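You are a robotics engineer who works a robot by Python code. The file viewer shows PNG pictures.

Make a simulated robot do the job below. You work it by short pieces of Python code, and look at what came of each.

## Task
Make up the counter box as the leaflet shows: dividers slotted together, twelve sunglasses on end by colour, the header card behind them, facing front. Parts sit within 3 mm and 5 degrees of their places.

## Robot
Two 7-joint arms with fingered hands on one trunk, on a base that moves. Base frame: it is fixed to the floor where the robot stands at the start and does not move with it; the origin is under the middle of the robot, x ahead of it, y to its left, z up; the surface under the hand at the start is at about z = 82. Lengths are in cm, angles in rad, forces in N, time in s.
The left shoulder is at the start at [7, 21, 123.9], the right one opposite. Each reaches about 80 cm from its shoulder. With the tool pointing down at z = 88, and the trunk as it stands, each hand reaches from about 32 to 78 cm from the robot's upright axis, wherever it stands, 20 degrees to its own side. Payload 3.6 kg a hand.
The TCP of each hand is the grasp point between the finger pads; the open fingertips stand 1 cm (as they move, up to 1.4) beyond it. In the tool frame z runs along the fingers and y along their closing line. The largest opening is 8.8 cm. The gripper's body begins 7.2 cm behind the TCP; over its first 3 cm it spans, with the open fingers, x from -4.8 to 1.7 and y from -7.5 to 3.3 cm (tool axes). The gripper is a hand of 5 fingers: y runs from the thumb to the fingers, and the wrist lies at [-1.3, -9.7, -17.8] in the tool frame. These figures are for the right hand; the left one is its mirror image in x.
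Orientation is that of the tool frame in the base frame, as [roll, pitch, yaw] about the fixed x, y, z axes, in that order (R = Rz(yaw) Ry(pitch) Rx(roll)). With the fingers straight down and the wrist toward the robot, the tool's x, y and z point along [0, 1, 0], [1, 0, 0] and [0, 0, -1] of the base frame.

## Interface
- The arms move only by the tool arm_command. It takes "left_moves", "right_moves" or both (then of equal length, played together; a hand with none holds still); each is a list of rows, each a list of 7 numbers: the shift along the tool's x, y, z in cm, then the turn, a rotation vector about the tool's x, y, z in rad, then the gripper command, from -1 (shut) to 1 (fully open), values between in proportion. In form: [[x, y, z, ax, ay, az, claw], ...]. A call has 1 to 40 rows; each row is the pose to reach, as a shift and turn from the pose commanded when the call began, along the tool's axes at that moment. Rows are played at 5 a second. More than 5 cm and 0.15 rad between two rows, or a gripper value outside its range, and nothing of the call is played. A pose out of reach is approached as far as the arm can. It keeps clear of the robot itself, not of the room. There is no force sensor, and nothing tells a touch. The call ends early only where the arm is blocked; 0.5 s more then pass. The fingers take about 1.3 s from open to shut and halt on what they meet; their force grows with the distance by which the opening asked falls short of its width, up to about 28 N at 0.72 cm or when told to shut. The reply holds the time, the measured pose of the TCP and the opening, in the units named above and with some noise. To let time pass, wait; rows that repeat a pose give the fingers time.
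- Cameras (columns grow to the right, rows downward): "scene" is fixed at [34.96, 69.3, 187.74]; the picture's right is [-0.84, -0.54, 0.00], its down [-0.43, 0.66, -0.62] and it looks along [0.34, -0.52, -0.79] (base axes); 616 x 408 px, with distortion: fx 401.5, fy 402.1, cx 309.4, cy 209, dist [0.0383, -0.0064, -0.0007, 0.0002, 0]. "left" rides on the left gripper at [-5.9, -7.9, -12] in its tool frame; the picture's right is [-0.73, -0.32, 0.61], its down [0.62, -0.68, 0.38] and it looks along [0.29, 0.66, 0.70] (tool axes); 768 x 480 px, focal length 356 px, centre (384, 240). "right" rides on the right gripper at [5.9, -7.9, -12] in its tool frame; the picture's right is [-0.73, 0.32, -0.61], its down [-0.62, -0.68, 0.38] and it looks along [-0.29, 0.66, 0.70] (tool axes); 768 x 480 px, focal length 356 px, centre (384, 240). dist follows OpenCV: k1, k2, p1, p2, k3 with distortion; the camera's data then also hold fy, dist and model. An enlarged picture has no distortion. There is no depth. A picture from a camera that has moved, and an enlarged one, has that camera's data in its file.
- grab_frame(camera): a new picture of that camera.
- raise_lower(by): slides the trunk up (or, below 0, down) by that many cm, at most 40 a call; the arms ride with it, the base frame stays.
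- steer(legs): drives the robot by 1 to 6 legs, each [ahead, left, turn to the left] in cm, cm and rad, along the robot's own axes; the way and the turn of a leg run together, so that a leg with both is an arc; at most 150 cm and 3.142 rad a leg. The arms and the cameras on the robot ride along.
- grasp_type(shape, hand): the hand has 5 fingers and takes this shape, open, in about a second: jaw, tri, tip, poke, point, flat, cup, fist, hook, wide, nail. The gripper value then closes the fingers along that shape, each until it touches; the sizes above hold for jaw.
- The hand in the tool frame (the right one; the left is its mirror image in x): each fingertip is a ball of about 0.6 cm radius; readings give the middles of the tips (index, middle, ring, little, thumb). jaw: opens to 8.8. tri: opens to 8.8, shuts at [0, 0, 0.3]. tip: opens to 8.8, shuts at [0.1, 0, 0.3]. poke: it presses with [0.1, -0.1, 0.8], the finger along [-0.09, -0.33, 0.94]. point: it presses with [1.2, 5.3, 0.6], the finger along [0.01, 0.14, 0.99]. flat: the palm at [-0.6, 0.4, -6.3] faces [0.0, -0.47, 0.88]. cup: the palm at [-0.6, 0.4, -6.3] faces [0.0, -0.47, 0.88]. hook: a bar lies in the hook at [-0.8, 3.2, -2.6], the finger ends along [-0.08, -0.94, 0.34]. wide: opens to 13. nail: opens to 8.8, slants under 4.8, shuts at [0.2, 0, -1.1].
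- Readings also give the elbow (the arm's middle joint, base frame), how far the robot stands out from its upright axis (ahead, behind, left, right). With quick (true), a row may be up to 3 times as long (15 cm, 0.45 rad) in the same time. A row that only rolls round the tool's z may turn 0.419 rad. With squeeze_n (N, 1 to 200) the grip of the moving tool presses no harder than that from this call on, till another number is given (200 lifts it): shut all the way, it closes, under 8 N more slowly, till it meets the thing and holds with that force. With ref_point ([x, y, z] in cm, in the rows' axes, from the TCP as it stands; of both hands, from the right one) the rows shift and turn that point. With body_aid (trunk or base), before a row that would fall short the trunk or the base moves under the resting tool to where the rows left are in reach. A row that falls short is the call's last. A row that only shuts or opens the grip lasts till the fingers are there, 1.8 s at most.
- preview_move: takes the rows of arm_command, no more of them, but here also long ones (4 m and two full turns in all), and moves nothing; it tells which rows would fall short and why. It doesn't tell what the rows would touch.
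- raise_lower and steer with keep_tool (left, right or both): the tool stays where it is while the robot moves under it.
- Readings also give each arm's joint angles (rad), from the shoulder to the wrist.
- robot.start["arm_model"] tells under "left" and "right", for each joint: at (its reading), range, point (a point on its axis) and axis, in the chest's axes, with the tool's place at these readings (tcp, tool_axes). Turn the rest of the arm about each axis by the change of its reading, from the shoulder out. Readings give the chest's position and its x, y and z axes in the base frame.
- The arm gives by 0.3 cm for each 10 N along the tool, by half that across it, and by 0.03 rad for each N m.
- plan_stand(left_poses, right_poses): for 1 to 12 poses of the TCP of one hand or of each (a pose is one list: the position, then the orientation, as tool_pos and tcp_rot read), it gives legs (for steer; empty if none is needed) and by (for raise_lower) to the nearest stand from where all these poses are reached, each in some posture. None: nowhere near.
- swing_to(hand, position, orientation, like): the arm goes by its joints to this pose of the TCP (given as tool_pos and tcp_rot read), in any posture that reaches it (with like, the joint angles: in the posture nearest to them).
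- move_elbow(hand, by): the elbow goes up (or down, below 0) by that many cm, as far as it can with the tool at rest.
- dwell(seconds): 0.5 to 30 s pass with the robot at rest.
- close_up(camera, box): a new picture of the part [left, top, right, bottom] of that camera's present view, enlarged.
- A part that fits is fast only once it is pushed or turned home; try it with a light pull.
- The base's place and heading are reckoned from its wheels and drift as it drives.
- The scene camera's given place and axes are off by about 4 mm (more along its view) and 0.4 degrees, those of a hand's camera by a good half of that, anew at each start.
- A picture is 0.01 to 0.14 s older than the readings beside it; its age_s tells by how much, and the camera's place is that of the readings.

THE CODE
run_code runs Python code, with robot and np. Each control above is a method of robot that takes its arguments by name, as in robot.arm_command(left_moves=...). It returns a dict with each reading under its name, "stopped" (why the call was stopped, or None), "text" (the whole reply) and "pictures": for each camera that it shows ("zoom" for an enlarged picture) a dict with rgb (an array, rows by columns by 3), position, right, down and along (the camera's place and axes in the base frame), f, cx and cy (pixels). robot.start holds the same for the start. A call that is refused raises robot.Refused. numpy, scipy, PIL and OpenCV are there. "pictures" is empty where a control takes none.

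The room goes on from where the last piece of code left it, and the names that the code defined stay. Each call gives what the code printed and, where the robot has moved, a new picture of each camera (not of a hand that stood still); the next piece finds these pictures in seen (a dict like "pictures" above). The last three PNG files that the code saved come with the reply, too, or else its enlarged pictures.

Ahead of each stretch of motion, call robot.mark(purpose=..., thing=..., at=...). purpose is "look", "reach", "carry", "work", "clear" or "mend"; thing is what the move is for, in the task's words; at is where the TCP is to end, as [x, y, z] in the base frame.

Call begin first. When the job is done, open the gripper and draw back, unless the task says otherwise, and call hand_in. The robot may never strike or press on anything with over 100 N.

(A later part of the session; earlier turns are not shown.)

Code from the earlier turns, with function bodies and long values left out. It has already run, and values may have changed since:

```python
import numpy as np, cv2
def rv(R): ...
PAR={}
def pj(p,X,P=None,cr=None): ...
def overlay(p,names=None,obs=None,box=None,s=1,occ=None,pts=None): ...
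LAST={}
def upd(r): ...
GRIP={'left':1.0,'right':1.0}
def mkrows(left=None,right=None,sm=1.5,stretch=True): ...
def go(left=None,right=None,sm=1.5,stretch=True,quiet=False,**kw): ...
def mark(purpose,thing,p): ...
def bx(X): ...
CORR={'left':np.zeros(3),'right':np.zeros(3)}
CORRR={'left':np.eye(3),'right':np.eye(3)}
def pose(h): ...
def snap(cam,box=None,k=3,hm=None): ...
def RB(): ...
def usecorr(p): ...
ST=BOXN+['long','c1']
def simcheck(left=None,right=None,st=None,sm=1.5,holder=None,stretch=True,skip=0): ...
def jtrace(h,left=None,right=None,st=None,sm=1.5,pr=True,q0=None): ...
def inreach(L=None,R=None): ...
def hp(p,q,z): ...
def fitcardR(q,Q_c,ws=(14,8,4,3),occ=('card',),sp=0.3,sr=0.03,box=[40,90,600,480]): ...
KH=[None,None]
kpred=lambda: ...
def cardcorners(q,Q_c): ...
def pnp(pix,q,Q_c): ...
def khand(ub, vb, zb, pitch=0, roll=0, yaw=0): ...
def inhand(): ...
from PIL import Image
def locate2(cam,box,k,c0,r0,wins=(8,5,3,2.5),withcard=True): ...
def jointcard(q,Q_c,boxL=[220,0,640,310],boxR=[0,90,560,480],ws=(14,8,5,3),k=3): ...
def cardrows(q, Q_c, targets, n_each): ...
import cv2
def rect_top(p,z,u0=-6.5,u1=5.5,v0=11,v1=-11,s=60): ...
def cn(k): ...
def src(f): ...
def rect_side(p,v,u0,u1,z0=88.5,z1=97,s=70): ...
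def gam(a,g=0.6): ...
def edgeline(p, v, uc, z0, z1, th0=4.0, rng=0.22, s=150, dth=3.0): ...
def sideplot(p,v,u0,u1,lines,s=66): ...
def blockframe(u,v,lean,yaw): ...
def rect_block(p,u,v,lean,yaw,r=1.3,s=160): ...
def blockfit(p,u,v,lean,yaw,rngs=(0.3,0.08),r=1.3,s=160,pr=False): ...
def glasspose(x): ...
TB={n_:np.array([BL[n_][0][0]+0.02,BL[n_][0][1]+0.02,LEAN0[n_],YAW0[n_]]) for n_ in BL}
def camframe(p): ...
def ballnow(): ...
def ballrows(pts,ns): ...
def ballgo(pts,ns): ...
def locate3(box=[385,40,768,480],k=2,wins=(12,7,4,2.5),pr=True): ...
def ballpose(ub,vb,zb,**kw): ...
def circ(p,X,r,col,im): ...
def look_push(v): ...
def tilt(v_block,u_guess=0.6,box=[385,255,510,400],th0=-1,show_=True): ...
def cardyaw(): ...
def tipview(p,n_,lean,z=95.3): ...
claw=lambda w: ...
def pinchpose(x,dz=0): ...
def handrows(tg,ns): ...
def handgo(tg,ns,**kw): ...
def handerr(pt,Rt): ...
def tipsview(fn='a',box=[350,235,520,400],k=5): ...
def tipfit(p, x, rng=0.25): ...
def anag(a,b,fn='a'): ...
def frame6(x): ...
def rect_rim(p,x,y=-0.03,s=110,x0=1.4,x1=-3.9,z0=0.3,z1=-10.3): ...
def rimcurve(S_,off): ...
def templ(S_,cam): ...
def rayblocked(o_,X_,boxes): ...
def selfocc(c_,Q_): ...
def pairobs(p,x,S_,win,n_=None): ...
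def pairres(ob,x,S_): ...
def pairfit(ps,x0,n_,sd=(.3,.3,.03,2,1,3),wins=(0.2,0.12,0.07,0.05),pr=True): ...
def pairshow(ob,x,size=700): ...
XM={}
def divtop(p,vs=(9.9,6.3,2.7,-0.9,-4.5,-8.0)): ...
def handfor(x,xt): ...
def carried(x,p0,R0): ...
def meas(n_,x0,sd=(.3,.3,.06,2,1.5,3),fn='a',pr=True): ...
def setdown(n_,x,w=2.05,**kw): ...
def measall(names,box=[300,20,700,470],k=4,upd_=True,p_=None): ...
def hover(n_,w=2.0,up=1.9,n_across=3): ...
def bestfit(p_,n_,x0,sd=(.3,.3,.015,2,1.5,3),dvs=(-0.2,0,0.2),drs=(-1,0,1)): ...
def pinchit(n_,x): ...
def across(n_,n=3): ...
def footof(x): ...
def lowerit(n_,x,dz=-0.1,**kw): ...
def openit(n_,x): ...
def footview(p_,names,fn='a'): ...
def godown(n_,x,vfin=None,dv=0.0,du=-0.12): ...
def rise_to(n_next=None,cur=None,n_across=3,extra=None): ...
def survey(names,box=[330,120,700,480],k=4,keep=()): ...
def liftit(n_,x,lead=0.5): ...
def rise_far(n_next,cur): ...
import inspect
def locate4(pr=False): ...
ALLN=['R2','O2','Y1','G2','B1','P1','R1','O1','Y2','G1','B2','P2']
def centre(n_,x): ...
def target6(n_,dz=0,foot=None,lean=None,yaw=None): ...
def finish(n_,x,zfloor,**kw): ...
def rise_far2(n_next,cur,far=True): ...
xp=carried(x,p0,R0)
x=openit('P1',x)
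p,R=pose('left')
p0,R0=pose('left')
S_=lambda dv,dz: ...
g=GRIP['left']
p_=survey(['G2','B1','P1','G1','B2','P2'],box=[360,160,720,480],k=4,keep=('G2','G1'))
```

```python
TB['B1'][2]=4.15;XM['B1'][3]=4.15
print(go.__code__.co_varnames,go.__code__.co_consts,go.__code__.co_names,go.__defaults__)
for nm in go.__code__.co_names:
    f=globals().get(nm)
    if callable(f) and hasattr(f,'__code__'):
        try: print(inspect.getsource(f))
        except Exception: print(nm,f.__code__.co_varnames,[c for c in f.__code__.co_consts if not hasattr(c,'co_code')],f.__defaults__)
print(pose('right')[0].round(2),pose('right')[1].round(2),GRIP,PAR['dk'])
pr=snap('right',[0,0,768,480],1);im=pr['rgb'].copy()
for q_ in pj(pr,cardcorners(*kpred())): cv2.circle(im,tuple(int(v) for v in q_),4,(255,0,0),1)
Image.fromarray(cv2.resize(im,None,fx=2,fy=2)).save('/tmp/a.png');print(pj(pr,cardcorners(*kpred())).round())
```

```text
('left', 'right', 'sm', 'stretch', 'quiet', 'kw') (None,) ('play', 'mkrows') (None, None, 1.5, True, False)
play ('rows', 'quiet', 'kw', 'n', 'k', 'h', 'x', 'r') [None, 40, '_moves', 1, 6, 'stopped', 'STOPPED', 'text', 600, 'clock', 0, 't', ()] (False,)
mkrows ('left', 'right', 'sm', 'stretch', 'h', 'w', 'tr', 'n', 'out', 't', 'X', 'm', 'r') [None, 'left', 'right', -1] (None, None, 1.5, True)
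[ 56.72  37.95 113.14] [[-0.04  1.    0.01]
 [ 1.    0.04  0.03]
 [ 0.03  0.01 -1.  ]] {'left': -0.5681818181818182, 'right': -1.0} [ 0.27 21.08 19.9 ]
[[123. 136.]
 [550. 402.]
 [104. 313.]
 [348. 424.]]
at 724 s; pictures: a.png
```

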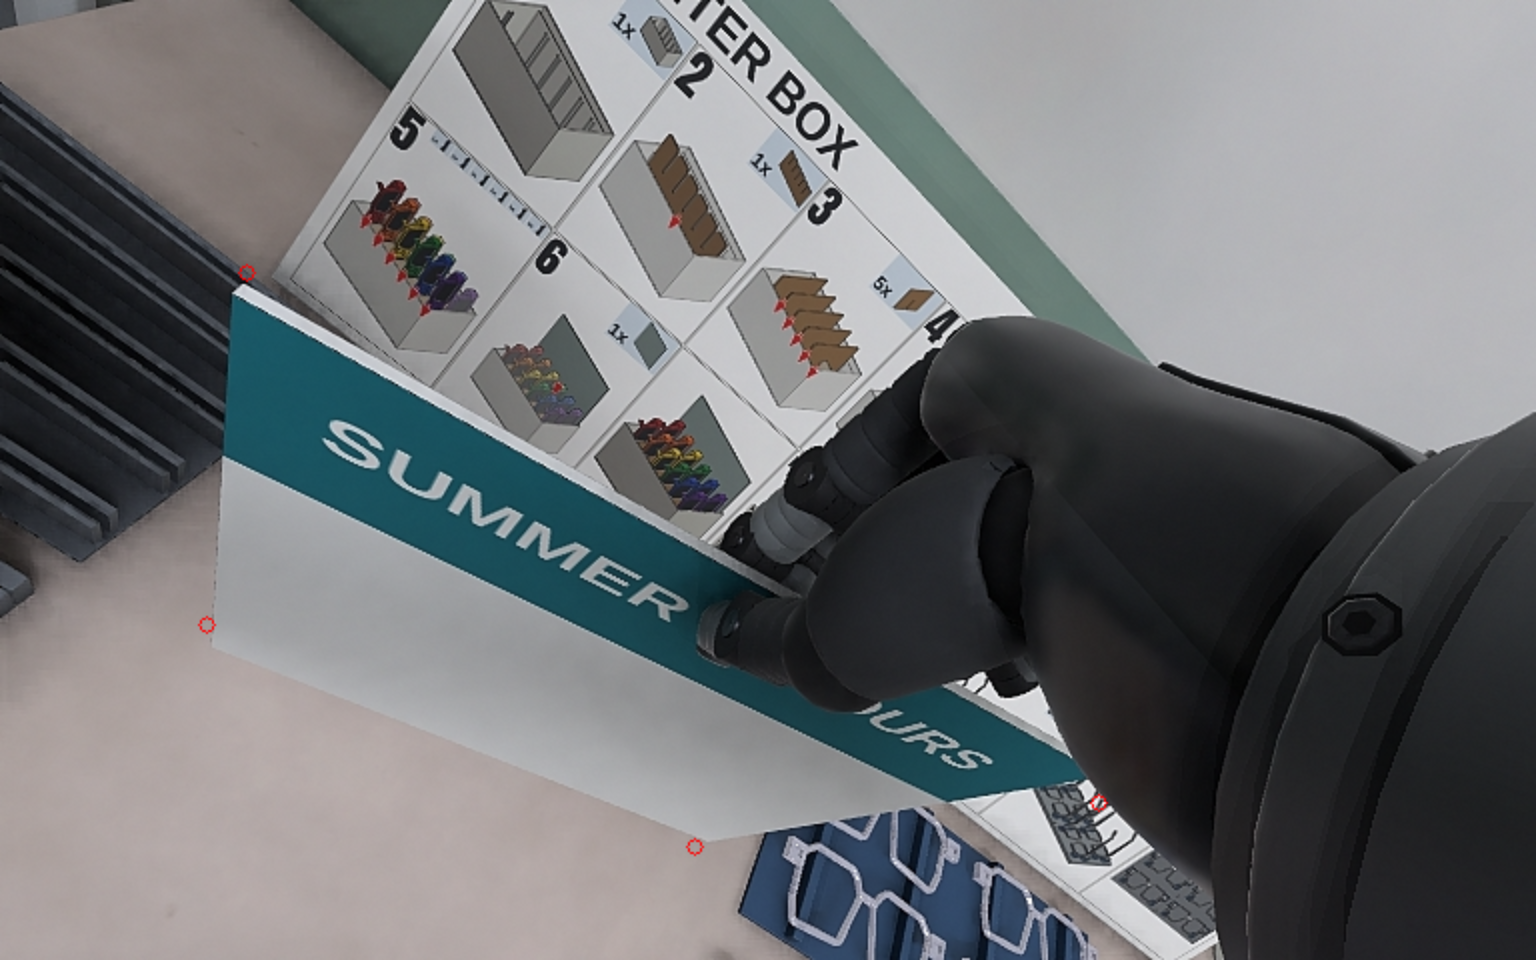

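```python
q,Qc=pnp(np.array([[116.5,147],[545,392],[106.3,323.5],[353,420.5]]),*kpred())
ov=fitcardR(q,Qc,ws=(12,8,4,3));Image.fromarray(ov).save('/tmp/a.png');print(inhand());q,Qc=kpred();print(bx(cardcorners(q,Qc)).round(2))
print(pose('left')[0].round(2),pose('left')[1].round(2))
```

```text
pnp res [-0.3  1.   1.  -1.3  0.1 -1.9 -1.1  1.8]
4 rms 0.57 [56.578, 37.883, 113.973, -0.04, 0.01, 0.18] tips [[0.57, 0.71, -1.16], [0.52, -0.7, -1.12], [-0.61, 0.32, -1.02]]
(array([ 1.2, -3.8, -7.9]), array([-0.04, -0.14, -0.84]))
[[  6.39 -19.45 113.55]
 [ 10.06 -40.19 114.4 ]
 [  6.32 -20.27  93.67]
 [  9.99 -41.01  94.51]]
traj ('h', 'wps', 'start', 'sm', 'p0', 'R0', 't', 'X', 'p', 'R', 'g', 'w', 'p1', 'R1', 'g1', 'd', 'T_', 'n', 't0', 's', 'r_', 'nr') ['wps: dicts p,R,w(opening cm; <=0 shut),v(cm/row),a(rad/row),wait(rows). returns dense time, samples', 0.0, 6, 'p', 'R', 'w', 'v', 4.2, 'a', 0.135, 0.35, 'wait', 0, 0.001, 2, 4, -1, 1, None, 3] (None, 1.6)
rows_of ('t', 'X', 'n', 'sm', 'Tt', 'k', 'out', 'i', 'ts', 'a', 'j') [None, -1, 0, 1, 9, 7, 6] None
[50.6  58.29 98.83] [[ 1.    0.06  0.05]
 [ 0.06 -1.    0.01]
 [ 0.05 -0.   -1.  ]]
at 724 s; pictures: a.png
```

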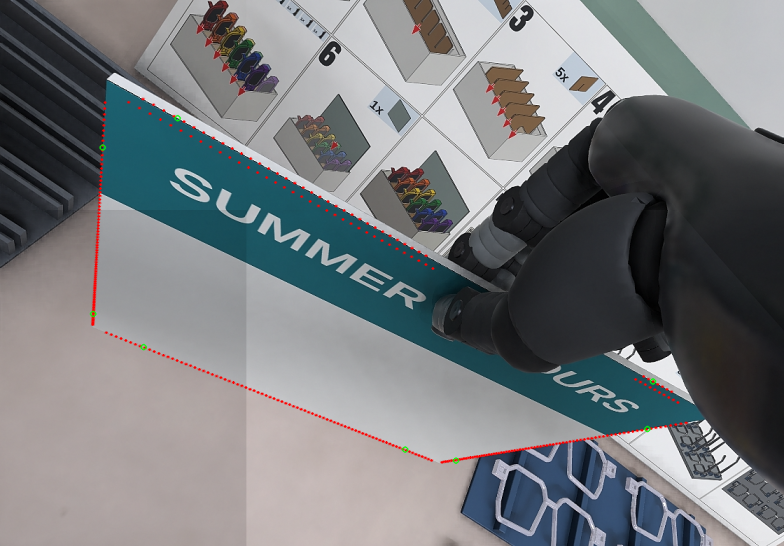

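```python
# refit with the top edge started a little higher
q,Qc=kpred();ov=fitcardR(q+Qc@[0,0,0.3],Qc,ws=(4,3,2.5),box=[40,90,600,480]);Image.fromarray(ov).save('/tmp/a.png');print(inhand());q,Qc=kpred();print(bx(cardcorners(q,Qc)).round(2))
RLp=np.array([[1,0,0],[0,-1,0],[0,0,-1.]]);pl,Rl=pose('left')
WL=[dict(p=pl+[0.3,2.0,2.5],R=Rl,v=2.0),dict(p=np.array([54.5,81.0,105.6]),R=RLp,v=3.2),dict(p=np.array([55.5,86.9,106.2]),R=RLp,v=2.0)]
k1=khand(8.4,-3,94.0);k2=khand(8.2,0.1,93.8)
WR=[dict(p=pose('right')[0]+[0,1.2,0],R=pose('right')[1],v=0.6),dict(k1,v=2.6),dict(k2,v=1.2)]
print(k2['p'].round(2));inreach(WL,WR);o=simcheck(WL,WR);rows=mkrows(WL,WR,1.5,True);print(len(rows['left']))
for a,b in zip(rows['left'],rows['right']): print((pl+Rl@a[:3]).round(1),round(a[6],2),(pose('right')[0]+pose('right')[1]@b[:3]).round(1),b[6])
```

```text
5 rms 0.44 [56.599, 37.907, 114.329, -0.041, 0.015, 0.18] tips [[0.55, 0.7, -1.52], [0.51, -0.7, -1.48], [-0.63, 0.32, -1.38]]
(array([ 1.4, -3.9, -7.9]), array([-0.01, -0.11, -1.2 ]))
[[  6.41 -19.42 113.9 ]
 [ 10.08 -40.17 114.77]
 [  6.27 -20.28  94.02]
 [  9.94 -41.03  94.88]]
[ 56.41  67.85 112.51]
sim min [Lmarg Lenv Rmarg Renv self g-hand g-env] [ 0.17  4.28  0.   18.36 13.91] at [15  0  6 15 12] of 16
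16
[50.7 58.6 99.3] -0.57 [ 56.7  38.2 113.1] -1.0
[ 50.8  59.5 100.4] -0.57 [ 56.7  38.7 113.1] -1.0
[ 51.   60.9 101.3] -0.57 [ 56.7  40.  113.1] -1.0
[ 51.4  63.2 101.9] -0.57 [ 56.7  42.4 113.1] -1.0
[ 51.8  65.6 102.4] -0.57 [ 56.7  45.  113. ] -1.0
[ 52.2  68.  102.9] -0.57 [ 56.7  47.5 113. ] -1.0
[ 52.7  70.4 103.4] -0.57 [ 56.7  50.1 113. ] -1.0
[ 53.1  72.8 103.9] -0.57 [ 56.7  52.7 112.9] -1.0
[ 53.5  75.2 104.4] -0.57 [ 56.7  55.3 112.9] -1.0
[ 53.9  77.6 104.9] -0.57 [ 56.6  57.9 112.8] -1.0
[ 54.3  80.  105.4] -0.57 [ 56.6  60.5 112.8] -1.0
[ 54.7  81.9 105.7] -0.57 [ 56.6  63.1 112.7] -1.0
[ 54.9  83.5 105.8] -0.57 [ 56.6  65.1 112.7] -1.0
[ 55.2  85.  106. ] -0.57 [ 56.5  66.4 112.6] -1.0
[ 55.4  86.4 106.1] -0.57 [ 56.4  67.4 112.5] -1.0
[ 55.5  86.9 106.2] -0.57 [ 56.4  67.8 112.5] -1.0
at 724 s; pictures: scene, a.png
```

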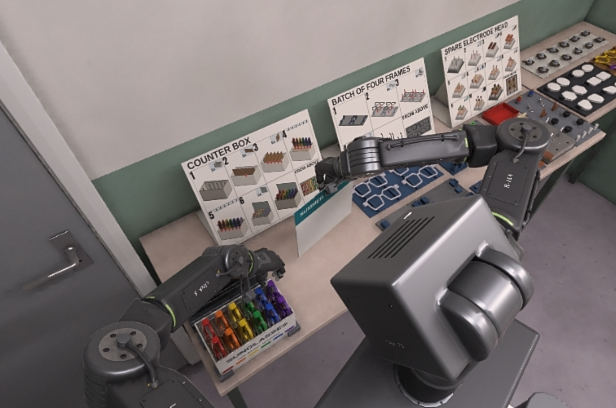

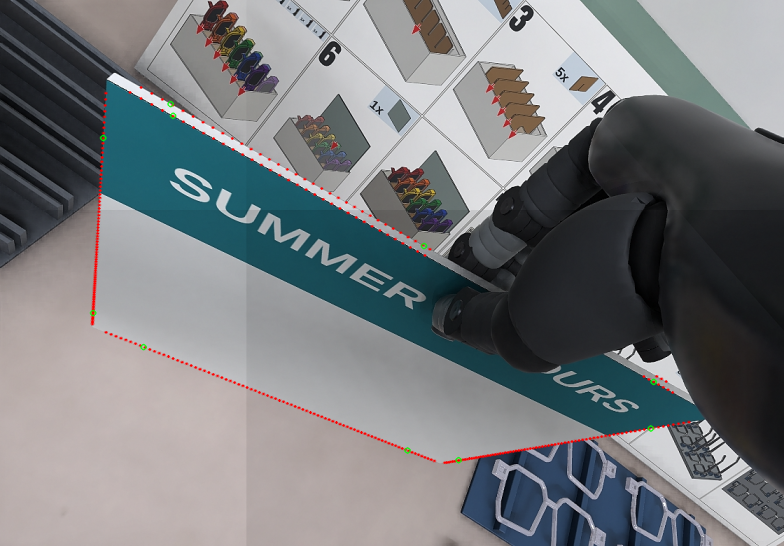

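```python
W2=WR+[dict(khand(5.3,0,93.0),v=1.5),dict(khand(5.3,0,82.4),v=2.5)]
inreach(None,W2);qq=jtrace('right',None,W2,pr=False);print(np.round(qq[[0,4,8,12,15,-5,-1]],2));print(LAST['right_joint angles']);print([j['range'] for j in robot.start['arm_model']['right']['joints']] if 'joints' in robot.start['arm_model']['right'] else robot.start['arm_model']['right'].keys())
```

```text
Traceback (most recent call last):
  File "code473", line 3, in <module>
    inreach(None,W2);qq=jtrace('right',None,W2,pr=False);print(np.round(qq[[0,4,8,12,15,-5,-1]],2));print(LAST['right_joint angles']);print([j['range'] for j in robot.start['arm_model']['right']['joints']] if 'joints' in robot.start['arm_model']['right'] else robot.start['arm_model']['right'].keys())
    ~~~~~~~^^^^^^^^^
  File "code227", line 2, in inreach
    rows=mkrows(L,R,1.5,True);r=robot.preview_move(**{h+'_moves':np.asarray(rows[h]).tolist() for h in rows});assert 'every row is in reach' in r['text'],r['text']
                                                                                                                     ^^^^^^^^^^^^^^^^^^^^^^^^^^^^^^^^^^^^
AssertionError: right hand would fall short: row 13, 14, 15, 16, 17, 18, 19, 20, 21, 22, 23 (row 13: the arm would meet the other arm; short by 0.6 cm and 0.0 rad; the last pose is in reach with the trunk moved by -20.0 cm; with body_aid the robot looks for a place from which the rows are in reach)
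right fingertips at the last pose, as now bent (base frame): [[75.8, 42.2, 100.6], [75.3, 40.9, 100.6], [73.5, 39.8, 106.3], [72.9, 39.0, 106.6], [74.6, 42.1, 100.8]]
at 724 s; pictures: scene
```

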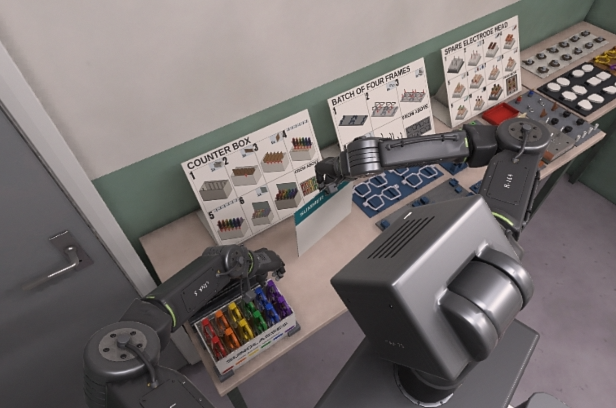

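```python
rows=mkrows(WL,WR,1.5,True);L_=np.asarray(rows['left']).tolist();R_r=np.asarray(rows['right']).tolist()
pr_,Rr_=pose('right')
for zb in (93.0,91,88,85,82.4):
    k=khand(5.3,0,zb);R_r.append(np.r_[Rr_.T@(k['p']-pr_),rv(Rr_.T@k['R']),-1].tolist());L_.append(L_[-1])
print(robot.preview_move(left_moves=L_,right_moves=R_r)['text'])
qq=jtrace('right',None,W2,pr=False);print(np.round(qq[[0,4,8,12,15,-5,-1]],2));print(LAST['right_joint angles']);am=robot.start['arm_model']['right'];print(am.keys() if isinstance(am,dict) else am)
```

```text
every row is in reach
left fingertips at the last pose, as now bent (base frame): [[82.5, 57.9, 105.8], [83.9, 57.5, 105.8], [85.9, 58.9, 110.8], [86.8, 58.7, 111.3], [84.3, 60.7, 105.8]]
right fingertips at the last pose, as now bent (base frame): [[75.8, 42.2, 100.6], [75.3, 40.9, 100.6], [73.5, 39.8, 106.3], [72.9, 39.0, 106.6], [74.6, 42.1, 100.8]]
[[ 1.82  1.49 -1.89  2.29  0.95 -1.19  1.2 ]
 [ 1.53  1.27 -1.59  2.29  0.88 -1.36  1.4 ]
 [ 1.79  0.87 -1.89  2.19  0.93 -1.41  1.78]
 [ 1.92  0.46 -2.04  1.97  1.08 -1.35  2.05]
 [ 2.    0.3  -2.14  1.89  1.17 -1.26  2.13]
 [ 1.97  0.24 -2.21  1.95  1.11 -1.25  2.28]
 [ 1.65  0.29 -2.12  1.86  0.85 -1.36  2.26]]
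[2.128, 1.506, -2.192, 2.307, 0.955, -1.18, 1.194]
dict_keys(['at', 'range', 'point', 'axis', 'slides', 'tcp', 'tool_axes'])
at 724 s; pictures: scene
```

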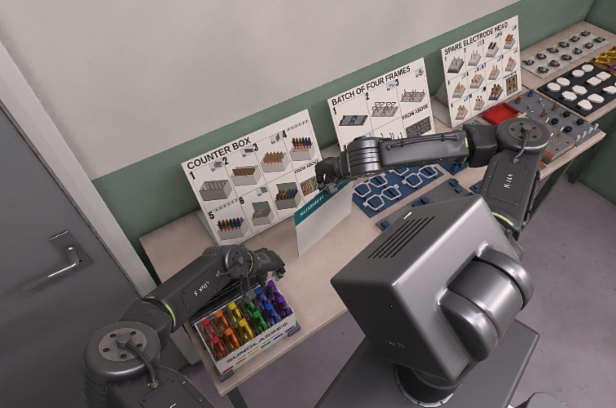

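```python
mark('carry','header card',khand(5.3,0,82.4)['p'])
r=go(WL,WR);print(cardyaw());print(pose('right')[0].round(2),pose('left')[0].round(2))
```

```text
t 728.6
left [ 55.6   87.06 106.04] y [0.0, -1.0, 0.0] z [0.001, -0.0, -1.0] w 1.77 q [1.539, 0.522, -1.817, 1.045, -0.792, 1.248, 1.6]
right [ 56.54  67.88 112.29] y [0.991, -0.134, 0.017] z [0.026, 0.065, -0.998] w 0.01 q [2.016, 0.311, -2.147, 1.899, 1.18, -1.26, 2.128]
('right tips', [[0.66, 0.31, 0.38], [-0.73, 0.46, 0.25], [0.13, -0.8, 0.18]], 'yaw 6')
[ 56.54  67.88 112.29] [ 55.6   87.06 106.04]
at 729 s; pictures: scene, right, left
```

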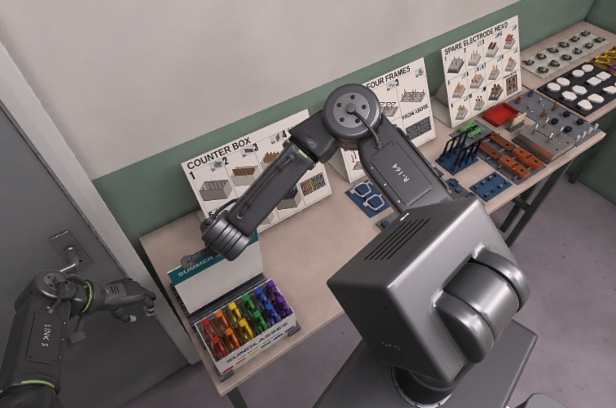

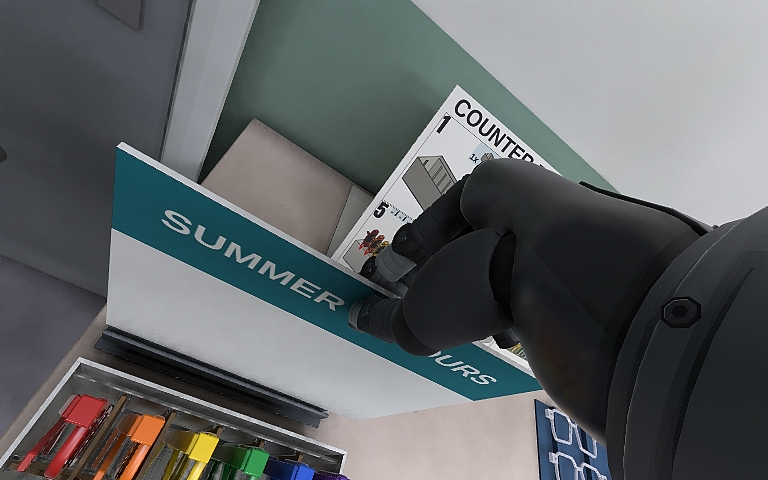

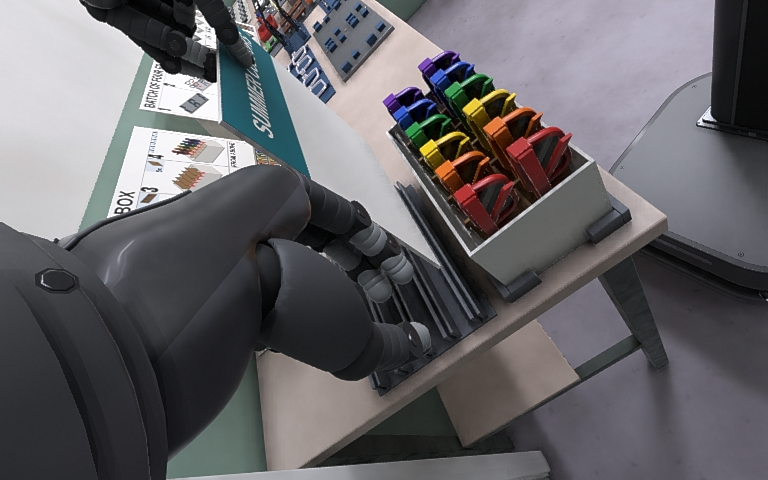

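```python
p,ov=locate3(box=[370,30,660,310],k=4,wins=(24,14,8,4,2.5),pr=True);Image.fromarray(ov).save('/tmp/a.png')
p_=snap('left',[370,35,600,250],6);XS={}
for n_ in ALLN:
    x,ob=bestfit(p_,n_,XM[n_],dvs=(-0.15,0,0.15),drs=(-0.5,0.3));XS[n_]=x
ps=snap('scene',[185,262,308,385],6);ims=[]
for n_ in ALLN:
    t,a0,res=blockfit(ps,*(TB[n_]-[0.04,0,0,0]),rngs=(0.12,0.06));print(n_,t.round(2),TB[n_].round(2));ims.append(cv2.resize(a0,(300,300)))
Image.fromarray(np.vstack([np.hstack(ims[:6]),np.hstack(ims[6:])])).save('/tmp/c.png')
```

```text
edges ['boxF1', 'boxF1', 'boxF2', 'boxB1', 'boxB1', 'boxB2', 'boxL0', 'boxL0', 'boxR0', 'boxR0', 'boxI1', 'boxI1', 'c11', 'c11', 'c21', 'c31', 'c41', 'c51'] rms 0.64 d [ 0.05  0.05 -0.02] [-0.09 -0.15 -0.06] ball [  7.23  19.59 105.81]
R2 top [ 2.87  8.47 96.42] lean/roll/yaw [ 3.6 -0.2 -2. ] foot [ 3.74  8.42 82.4 ] n [[34, 33, 0, 0, 9, 9, 9]] mad 0.002 se [0.01 0.02 0.01 0.15 0.09 0.23]
O2 top [ 2.96  4.95 96.42] lean/roll/yaw [ 1.8 -0.6 -2.2] foot [ 3.41  4.81 82.39] n [[17, 14, 0, 0, 9, 9, 9]] mad 0.003 se [0.01 0.02 0.01 0.33 0.79 0.41]
Y1 top [ 2.85  1.38 96.41] lean/roll/yaw [ 3.8  0.  -1.9] foot [ 3.77  1.39 82.4 ] n [[13, 13, 0, 0, 9, 9, 9]] mad 0.001 se [0.01 0.02 0.01 0.49 0.92 0.67]
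G2 top [ 2.9  -2.26 96.41] lean/roll/yaw [ 3.2  0.4 -0.9] foot [ 3.68 -2.16 82.39] n [[12, 13, 0, 0, 9, 9, 9]] mad 0.001 se [0.01 0.03 0.01 0.5  0.91 0.79]
B1 top [ 2.84 -5.9  96.42] lean/roll/yaw [ 3.9 -0.  -2.1] foot [ 3.79 -5.9  82.41] n [[12, 12, 0, 0, 9, 9, 9]] mad 0.001 se [0.01 0.03 0.01 0.54 0.9  0.92]
P1 top [ 2.87 -9.36 96.42] lean/roll/yaw [ 3.9 -0.1  0.8] foot [ 3.84 -9.38 82.41] n [[12, 12, 0, 0, 9, 9, 9]] mad 0.004 se [0.01 0.03 0.01 0.55 0.95 1.04]
R1 top [-2.34  8.43 96.42] lean/roll/yaw [ 2.7 -0.2 -1.9] foot [-1.69  8.38 82.4 ] n [[32, 29, 0, 0, 9, 9, 9]] mad 0.003 se [0.01 0.02 0.01 0.13 0.1  0.24]
O1 top [-2.21  4.99 96.42] lean/roll/yaw [ 0.3 -0.7 -3.1] foot [-2.14  4.82 82.38] n [[13, 14, 0, 0, 7, 9, 9]] mad 0.002 se [0.01 0.02 0.01 0.36 0.89 0.47]
Y2 top [-2.19  1.33 96.42] lean/roll/yaw [ 0.1 -0.4 -2.6] foot [-2.16  1.25 82.38] n [[13, 13, 0, 0, 8, 9, 9]] mad 0.003 se [0.01 0.03 0.01 0.45 0.91 0.64]
G1 top [-2.24 -2.46 96.42] lean/roll/yaw [ 0.6 -0.3 -3.9] foot [-2.09 -2.54 82.38] n [[13, 13, 0, 0, 9, 9, 9]] mad 0.002 se [0.01 0.03 0.01 0.41 0.9  0.72]
B2 top [-2.16 -5.88 96.42] lean/roll/yaw [-0.6 -0.3 -3.6] foot [-2.3  -5.95 82.38] n [[12, 12, 0, 0, 9, 9, 9]] mad 0.003 se [0.01 0.03 0.01 0.53 0.93 0.99]
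P2 top [-2.33 -9.25 96.42] lean/roll/yaw [ 2.6 -1.  -1.3] foot [-1.7  -9.5  82.39] n [[12, 12, 0, 0, 9, 9, 9]] mad 0.003 se [0.01 0.03 0.01 0.39 0.93 0.81]
R2 [ 2.73  8.39  4.01 -2.27] [ 2.81  8.41  4.01 -2.22]
O2 [ 2.86  4.85  3.55 -0.55] [2.85 4.89 3.55 0.3 ]
Y1 [ 2.75  1.29  4.24 -1.74] [ 2.78  1.35  4.24 -1.09]
G2 [ 2.88 -2.35  3.88 -0.67] [ 2.84 -2.29  3.88  0.53]
B1 [ 2.8  -6.02  4.15 -1.18] [ 2.75 -6.01  4.15 -1.98]
P1 [ 2.8  -9.49  3.78 -0.17] [ 2.83 -9.5   3.78 -0.47]
R1 [-2.43  8.31  2.29 -3.25] [-2.34  8.37  2.29 -2.1 ]
O1 [-2.42  4.88  2.22 -1.43] [-2.33  4.93  2.22 -1.18]
Y2 [-2.38  1.23  2.11  0.29] [-2.3   1.26  2.11 -0.26]
G1 [-2.38 -2.58  2.01 -2.23] [-2.33 -2.51  2.01 -1.98]
B2 [-2.33 -5.99  2.01 -0.11] [-2.3  -5.99  2.01 -0.21]
P2 [-2.41 -9.4   3.11 -2.04] [-2.4  -9.39  3.11 -1.94]
at 729 s; pictures: a.png, c.png
```

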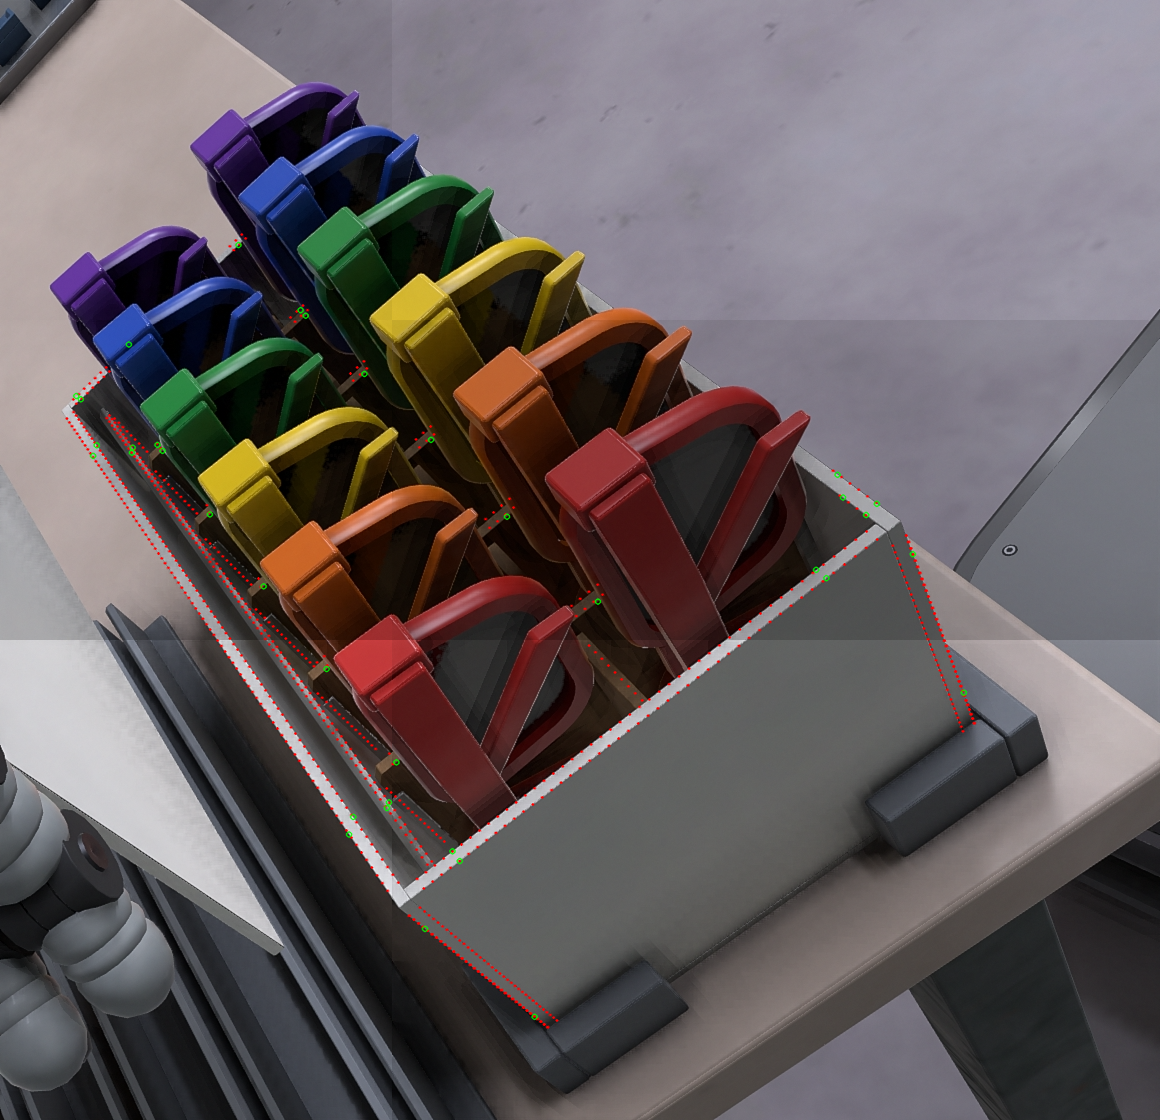

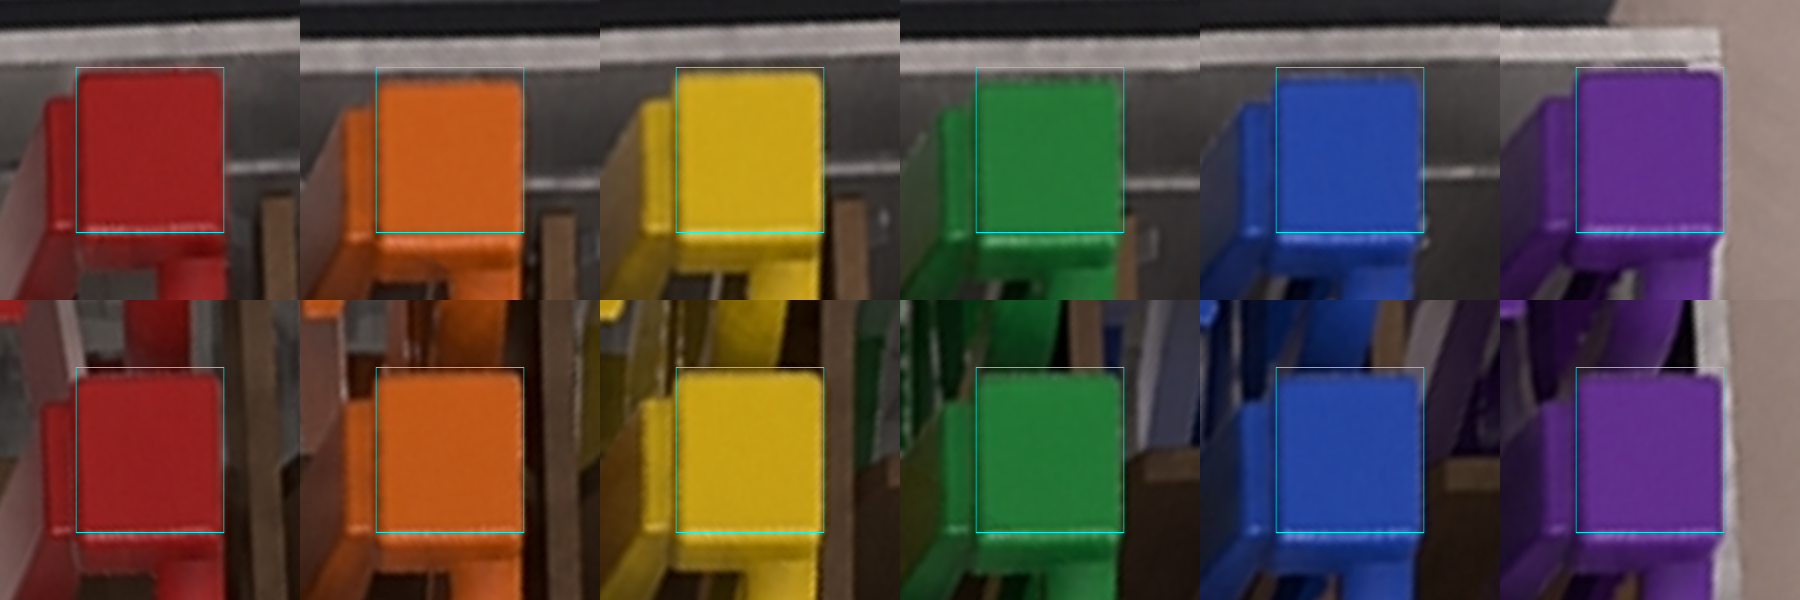

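```python
print(CORR['right'],np.degrees(rv(CORRR['right'])))
q,Qc=kpred()
q,Qc,pL,pR,Es,occ=jointcard(q,Qc,boxL=[200,0,640,310],boxR=[0,90,560,480],ws=(20,14,8,5,3))
Image.fromarray(overlay(pL,ST+['card'],Es,s=1.0,occ=occ)).save('/tmp/a.png');Image.fromarray(overlay(pR,ST+['card'],Es,s=1.0,occ=occ)).save('/tmp/b.png')
```

```text
[0.11 0.19 0.03] [0.05 0.08 0.26]
edges [('l', 1, -1, -1), ('l', 1, -1, 1), ('l', 1, 1, 1), ('l', 2, -1, -1), ('l', 2, 1, 1), ('r', 1, -1, -1), ('r', 1, -1, 1), ('r', 1, 1, 1), ('r', 2, -1, -1), ('r', 2, -1, 1)] rms 0.46 [ 0.04  0.06 -0.01 -0.   -0.   -0.  ] [-0.1  -0.2  -0.03  0.   -0.   -0.  ]
card mid-plane corners TL TR BL BR (box): [[8.37, 10.72, 113.61], [8.37, -10.36, 113.59], [8.3, 10.73, 93.71], [8.29, -10.35, 93.69]]
at 729 s; pictures: a.png, b.png
```

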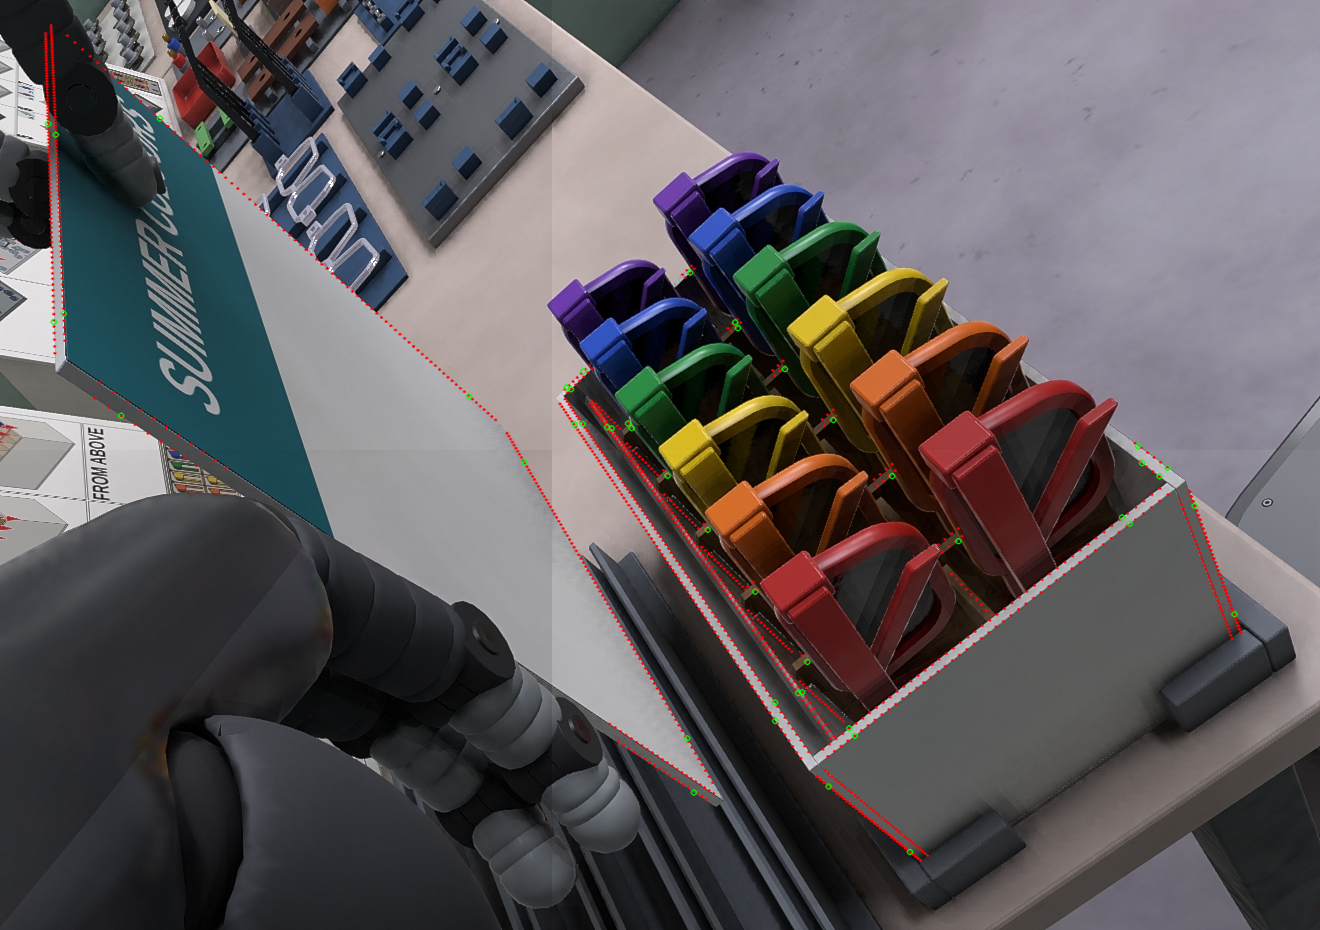

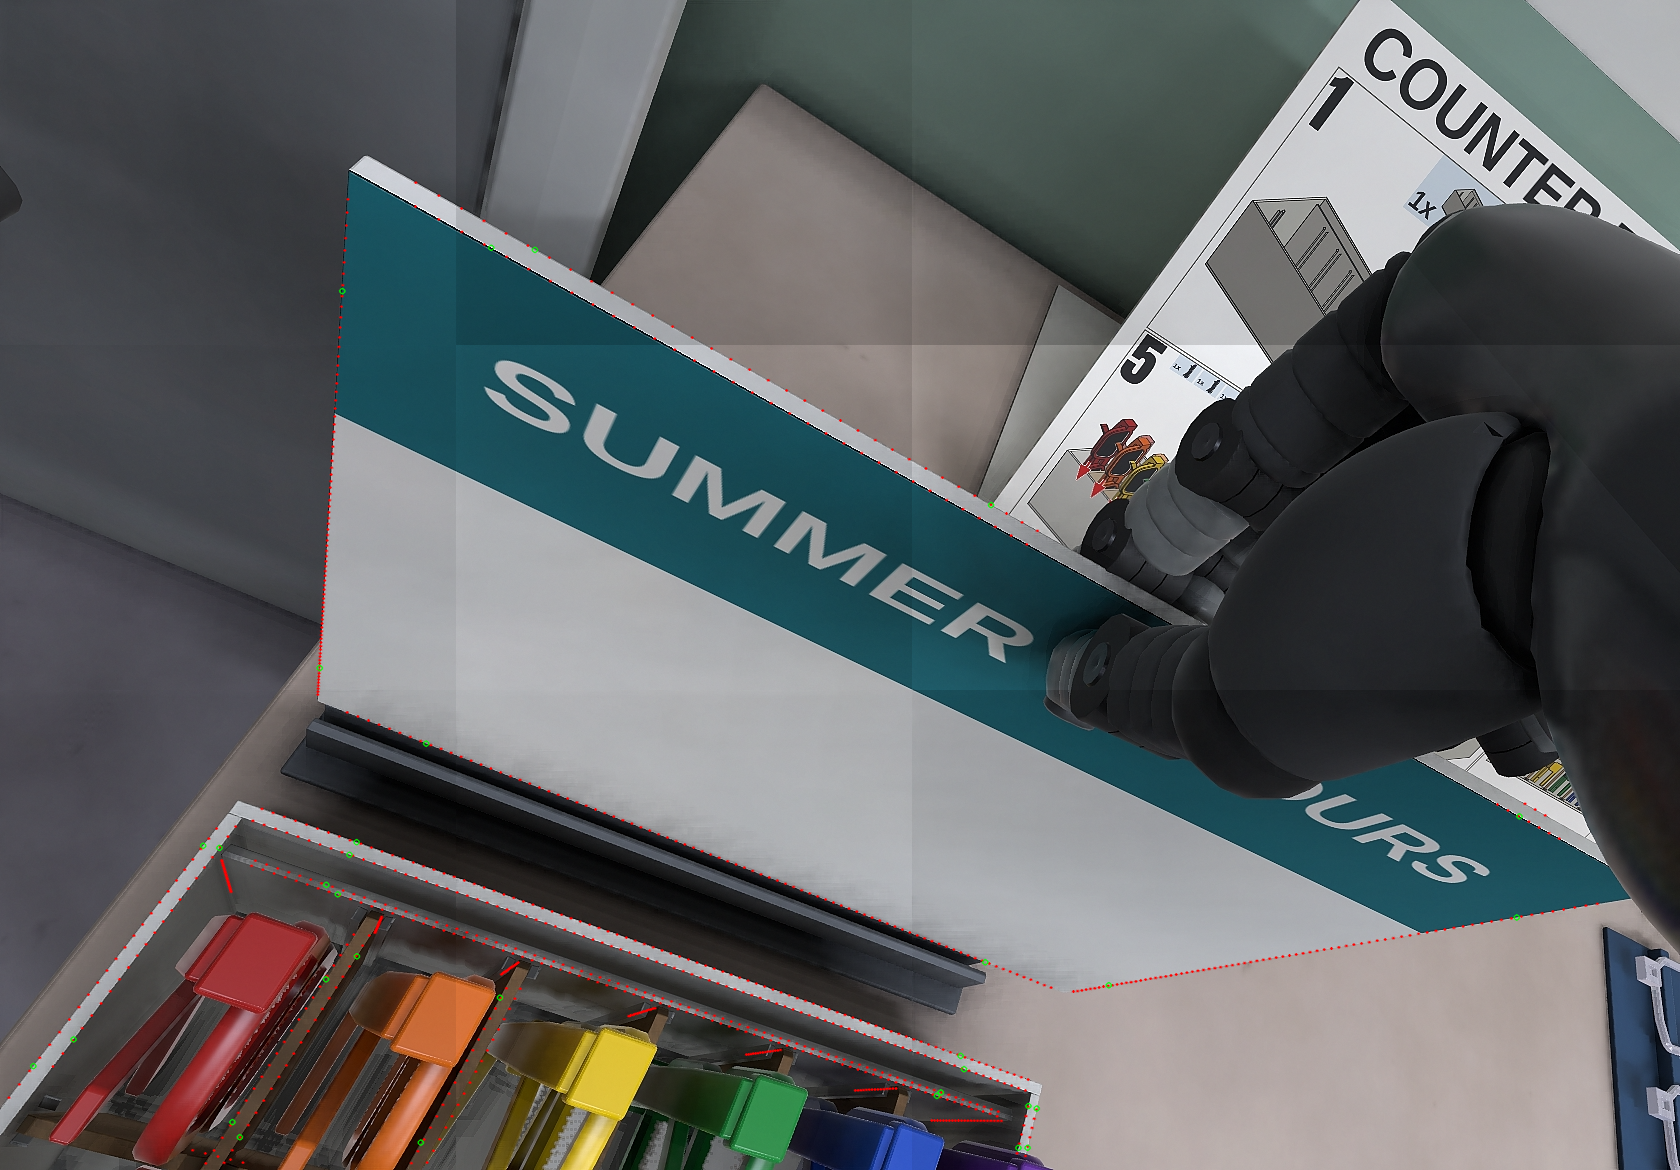

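```python
usecorr(pL);usecorr(pR)
def cardmove(q,Qc,targets,ns):
    rows=cardrows(q,Qc,targets,ns);p0,R0=pose('right');r=robot.arm_command(right_moves=rows);upd(r);p1,R1=pose('right');D_=R1@R0.T
    print('t',LAST.get('clock'),'stopped',r['stopped'],cardyaw());return p1+D_@(q-p0),D_@Qc
q,Qc=cardmove(q,Qc,[(7.9,0.15,93.6),(5.9,0.03,93.15),(5.45,0,93.0),(5.32,0,92.85)],[1,3,1,1])
q,Qc,pL,pR,Es,occ=jointcard(q,Qc,boxL=[200,0,640,310],boxR=[0,90,560,480],ws=(20,14,8,5,3))
Image.fromarray(overlay(pL,ST+['card'],Es,s=1.0,occ=occ)).save('/tmp/a.png')
```

```text
t 730.2 stopped None ('right tips', [[0.66, 0.31, 0.38], [-0.73, 0.46, 0.25], [0.13, -0.8, 0.18]], 'yaw 6')
edges [('l', 1, -1, -1), ('l', 1, 1, 1), ('l', 2, -1, -1), ('l', 2, 1, 1), ('r', 1, -1, -1), ('r', 1, -1, 1), ('r', 1, 1, 1), ('r', 2, -1, -1), ('r', 2, -1, 1)] rms 0.71 [ 0.03  0.04 -0.01 -0.   -0.   -0.  ] [-0.13 -0.37 -0.32  0.   -0.   -0.  ]
card mid-plane corners TL TR BL BR (box): [[5.3, 10.8, 113.06], [5.31, -10.28, 113.2], [5.36, 10.67, 93.16], [5.37, -10.41, 93.3]]
at 730 s; pictures: scene, right, a.png
```

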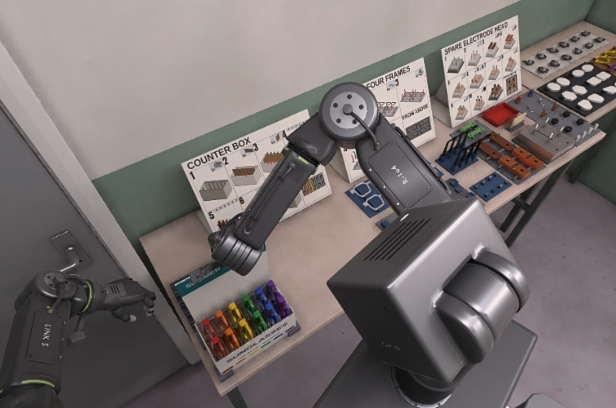

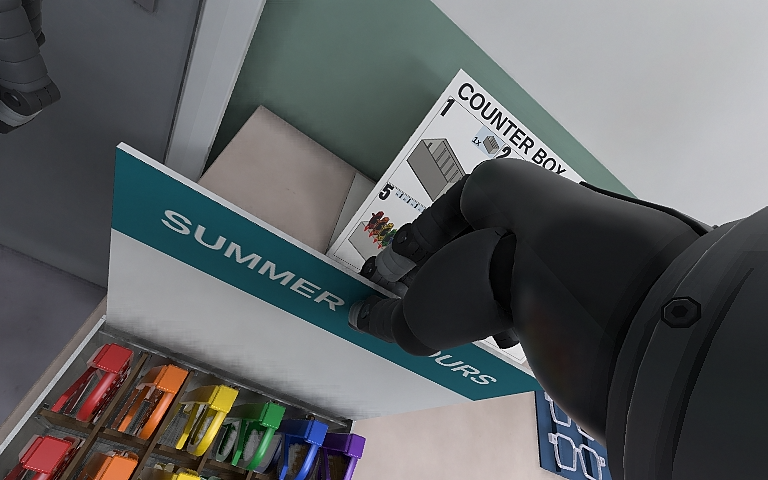

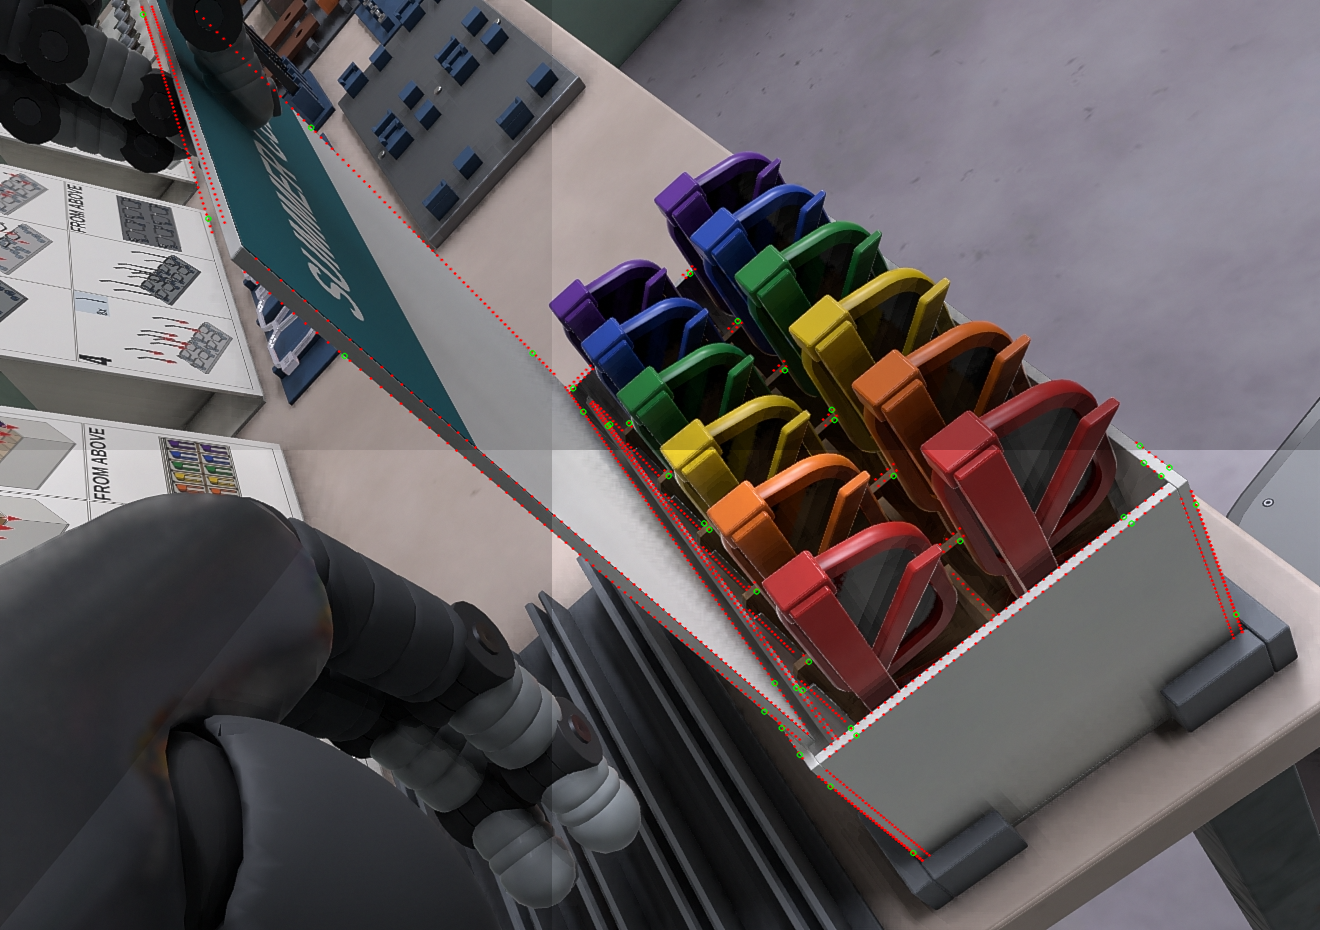

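```python
q,Qc=kpred();print(bx(cardcorners(q,Qc)).round(2))
q,Qc,pL,pR,Es,occ=jointcard(q,Qc,boxL=[200,0,640,310],boxR=[0,90,560,480],ws=(7,5,3,2.5))
Image.fromarray(overlay(pL,ST+['card'],Es,s=1.0,occ=occ)).save('/tmp/a.png');Image.fromarray(overlay(pR,ST+['card'],Es,s=1.0,occ=occ)).save('/tmp/b.png')
```

```text
[[  5.38  10.71 112.74]
 [  5.37 -10.38 112.84]
 [  5.46  10.61  92.84]
 [  5.45 -10.47  92.94]]
edges [('l', 1, -1, -1), ('l', 1, 1, 1), ('l', 2, -1, -1), ('l', 2, 1, 1), ('r', 1, -1, -1), ('r', 1, -1, 1), ('r', 1, 1, 1), ('r', 2, -1, -1), ('r', 2, -1, 1)] rms 0.77 [ 0.03  0.04 -0.01 -0.   -0.    0.  ] [-0.13 -0.38 -0.32  0.   -0.   -0.  ]
card mid-plane corners TL TR BL BR (box): [[5.3, 10.81, 113.06], [5.3, -10.27, 113.2], [5.36, 10.67, 93.16], [5.36, -10.41, 93.3]]
at 730 s; pictures: a.png, b.png
```

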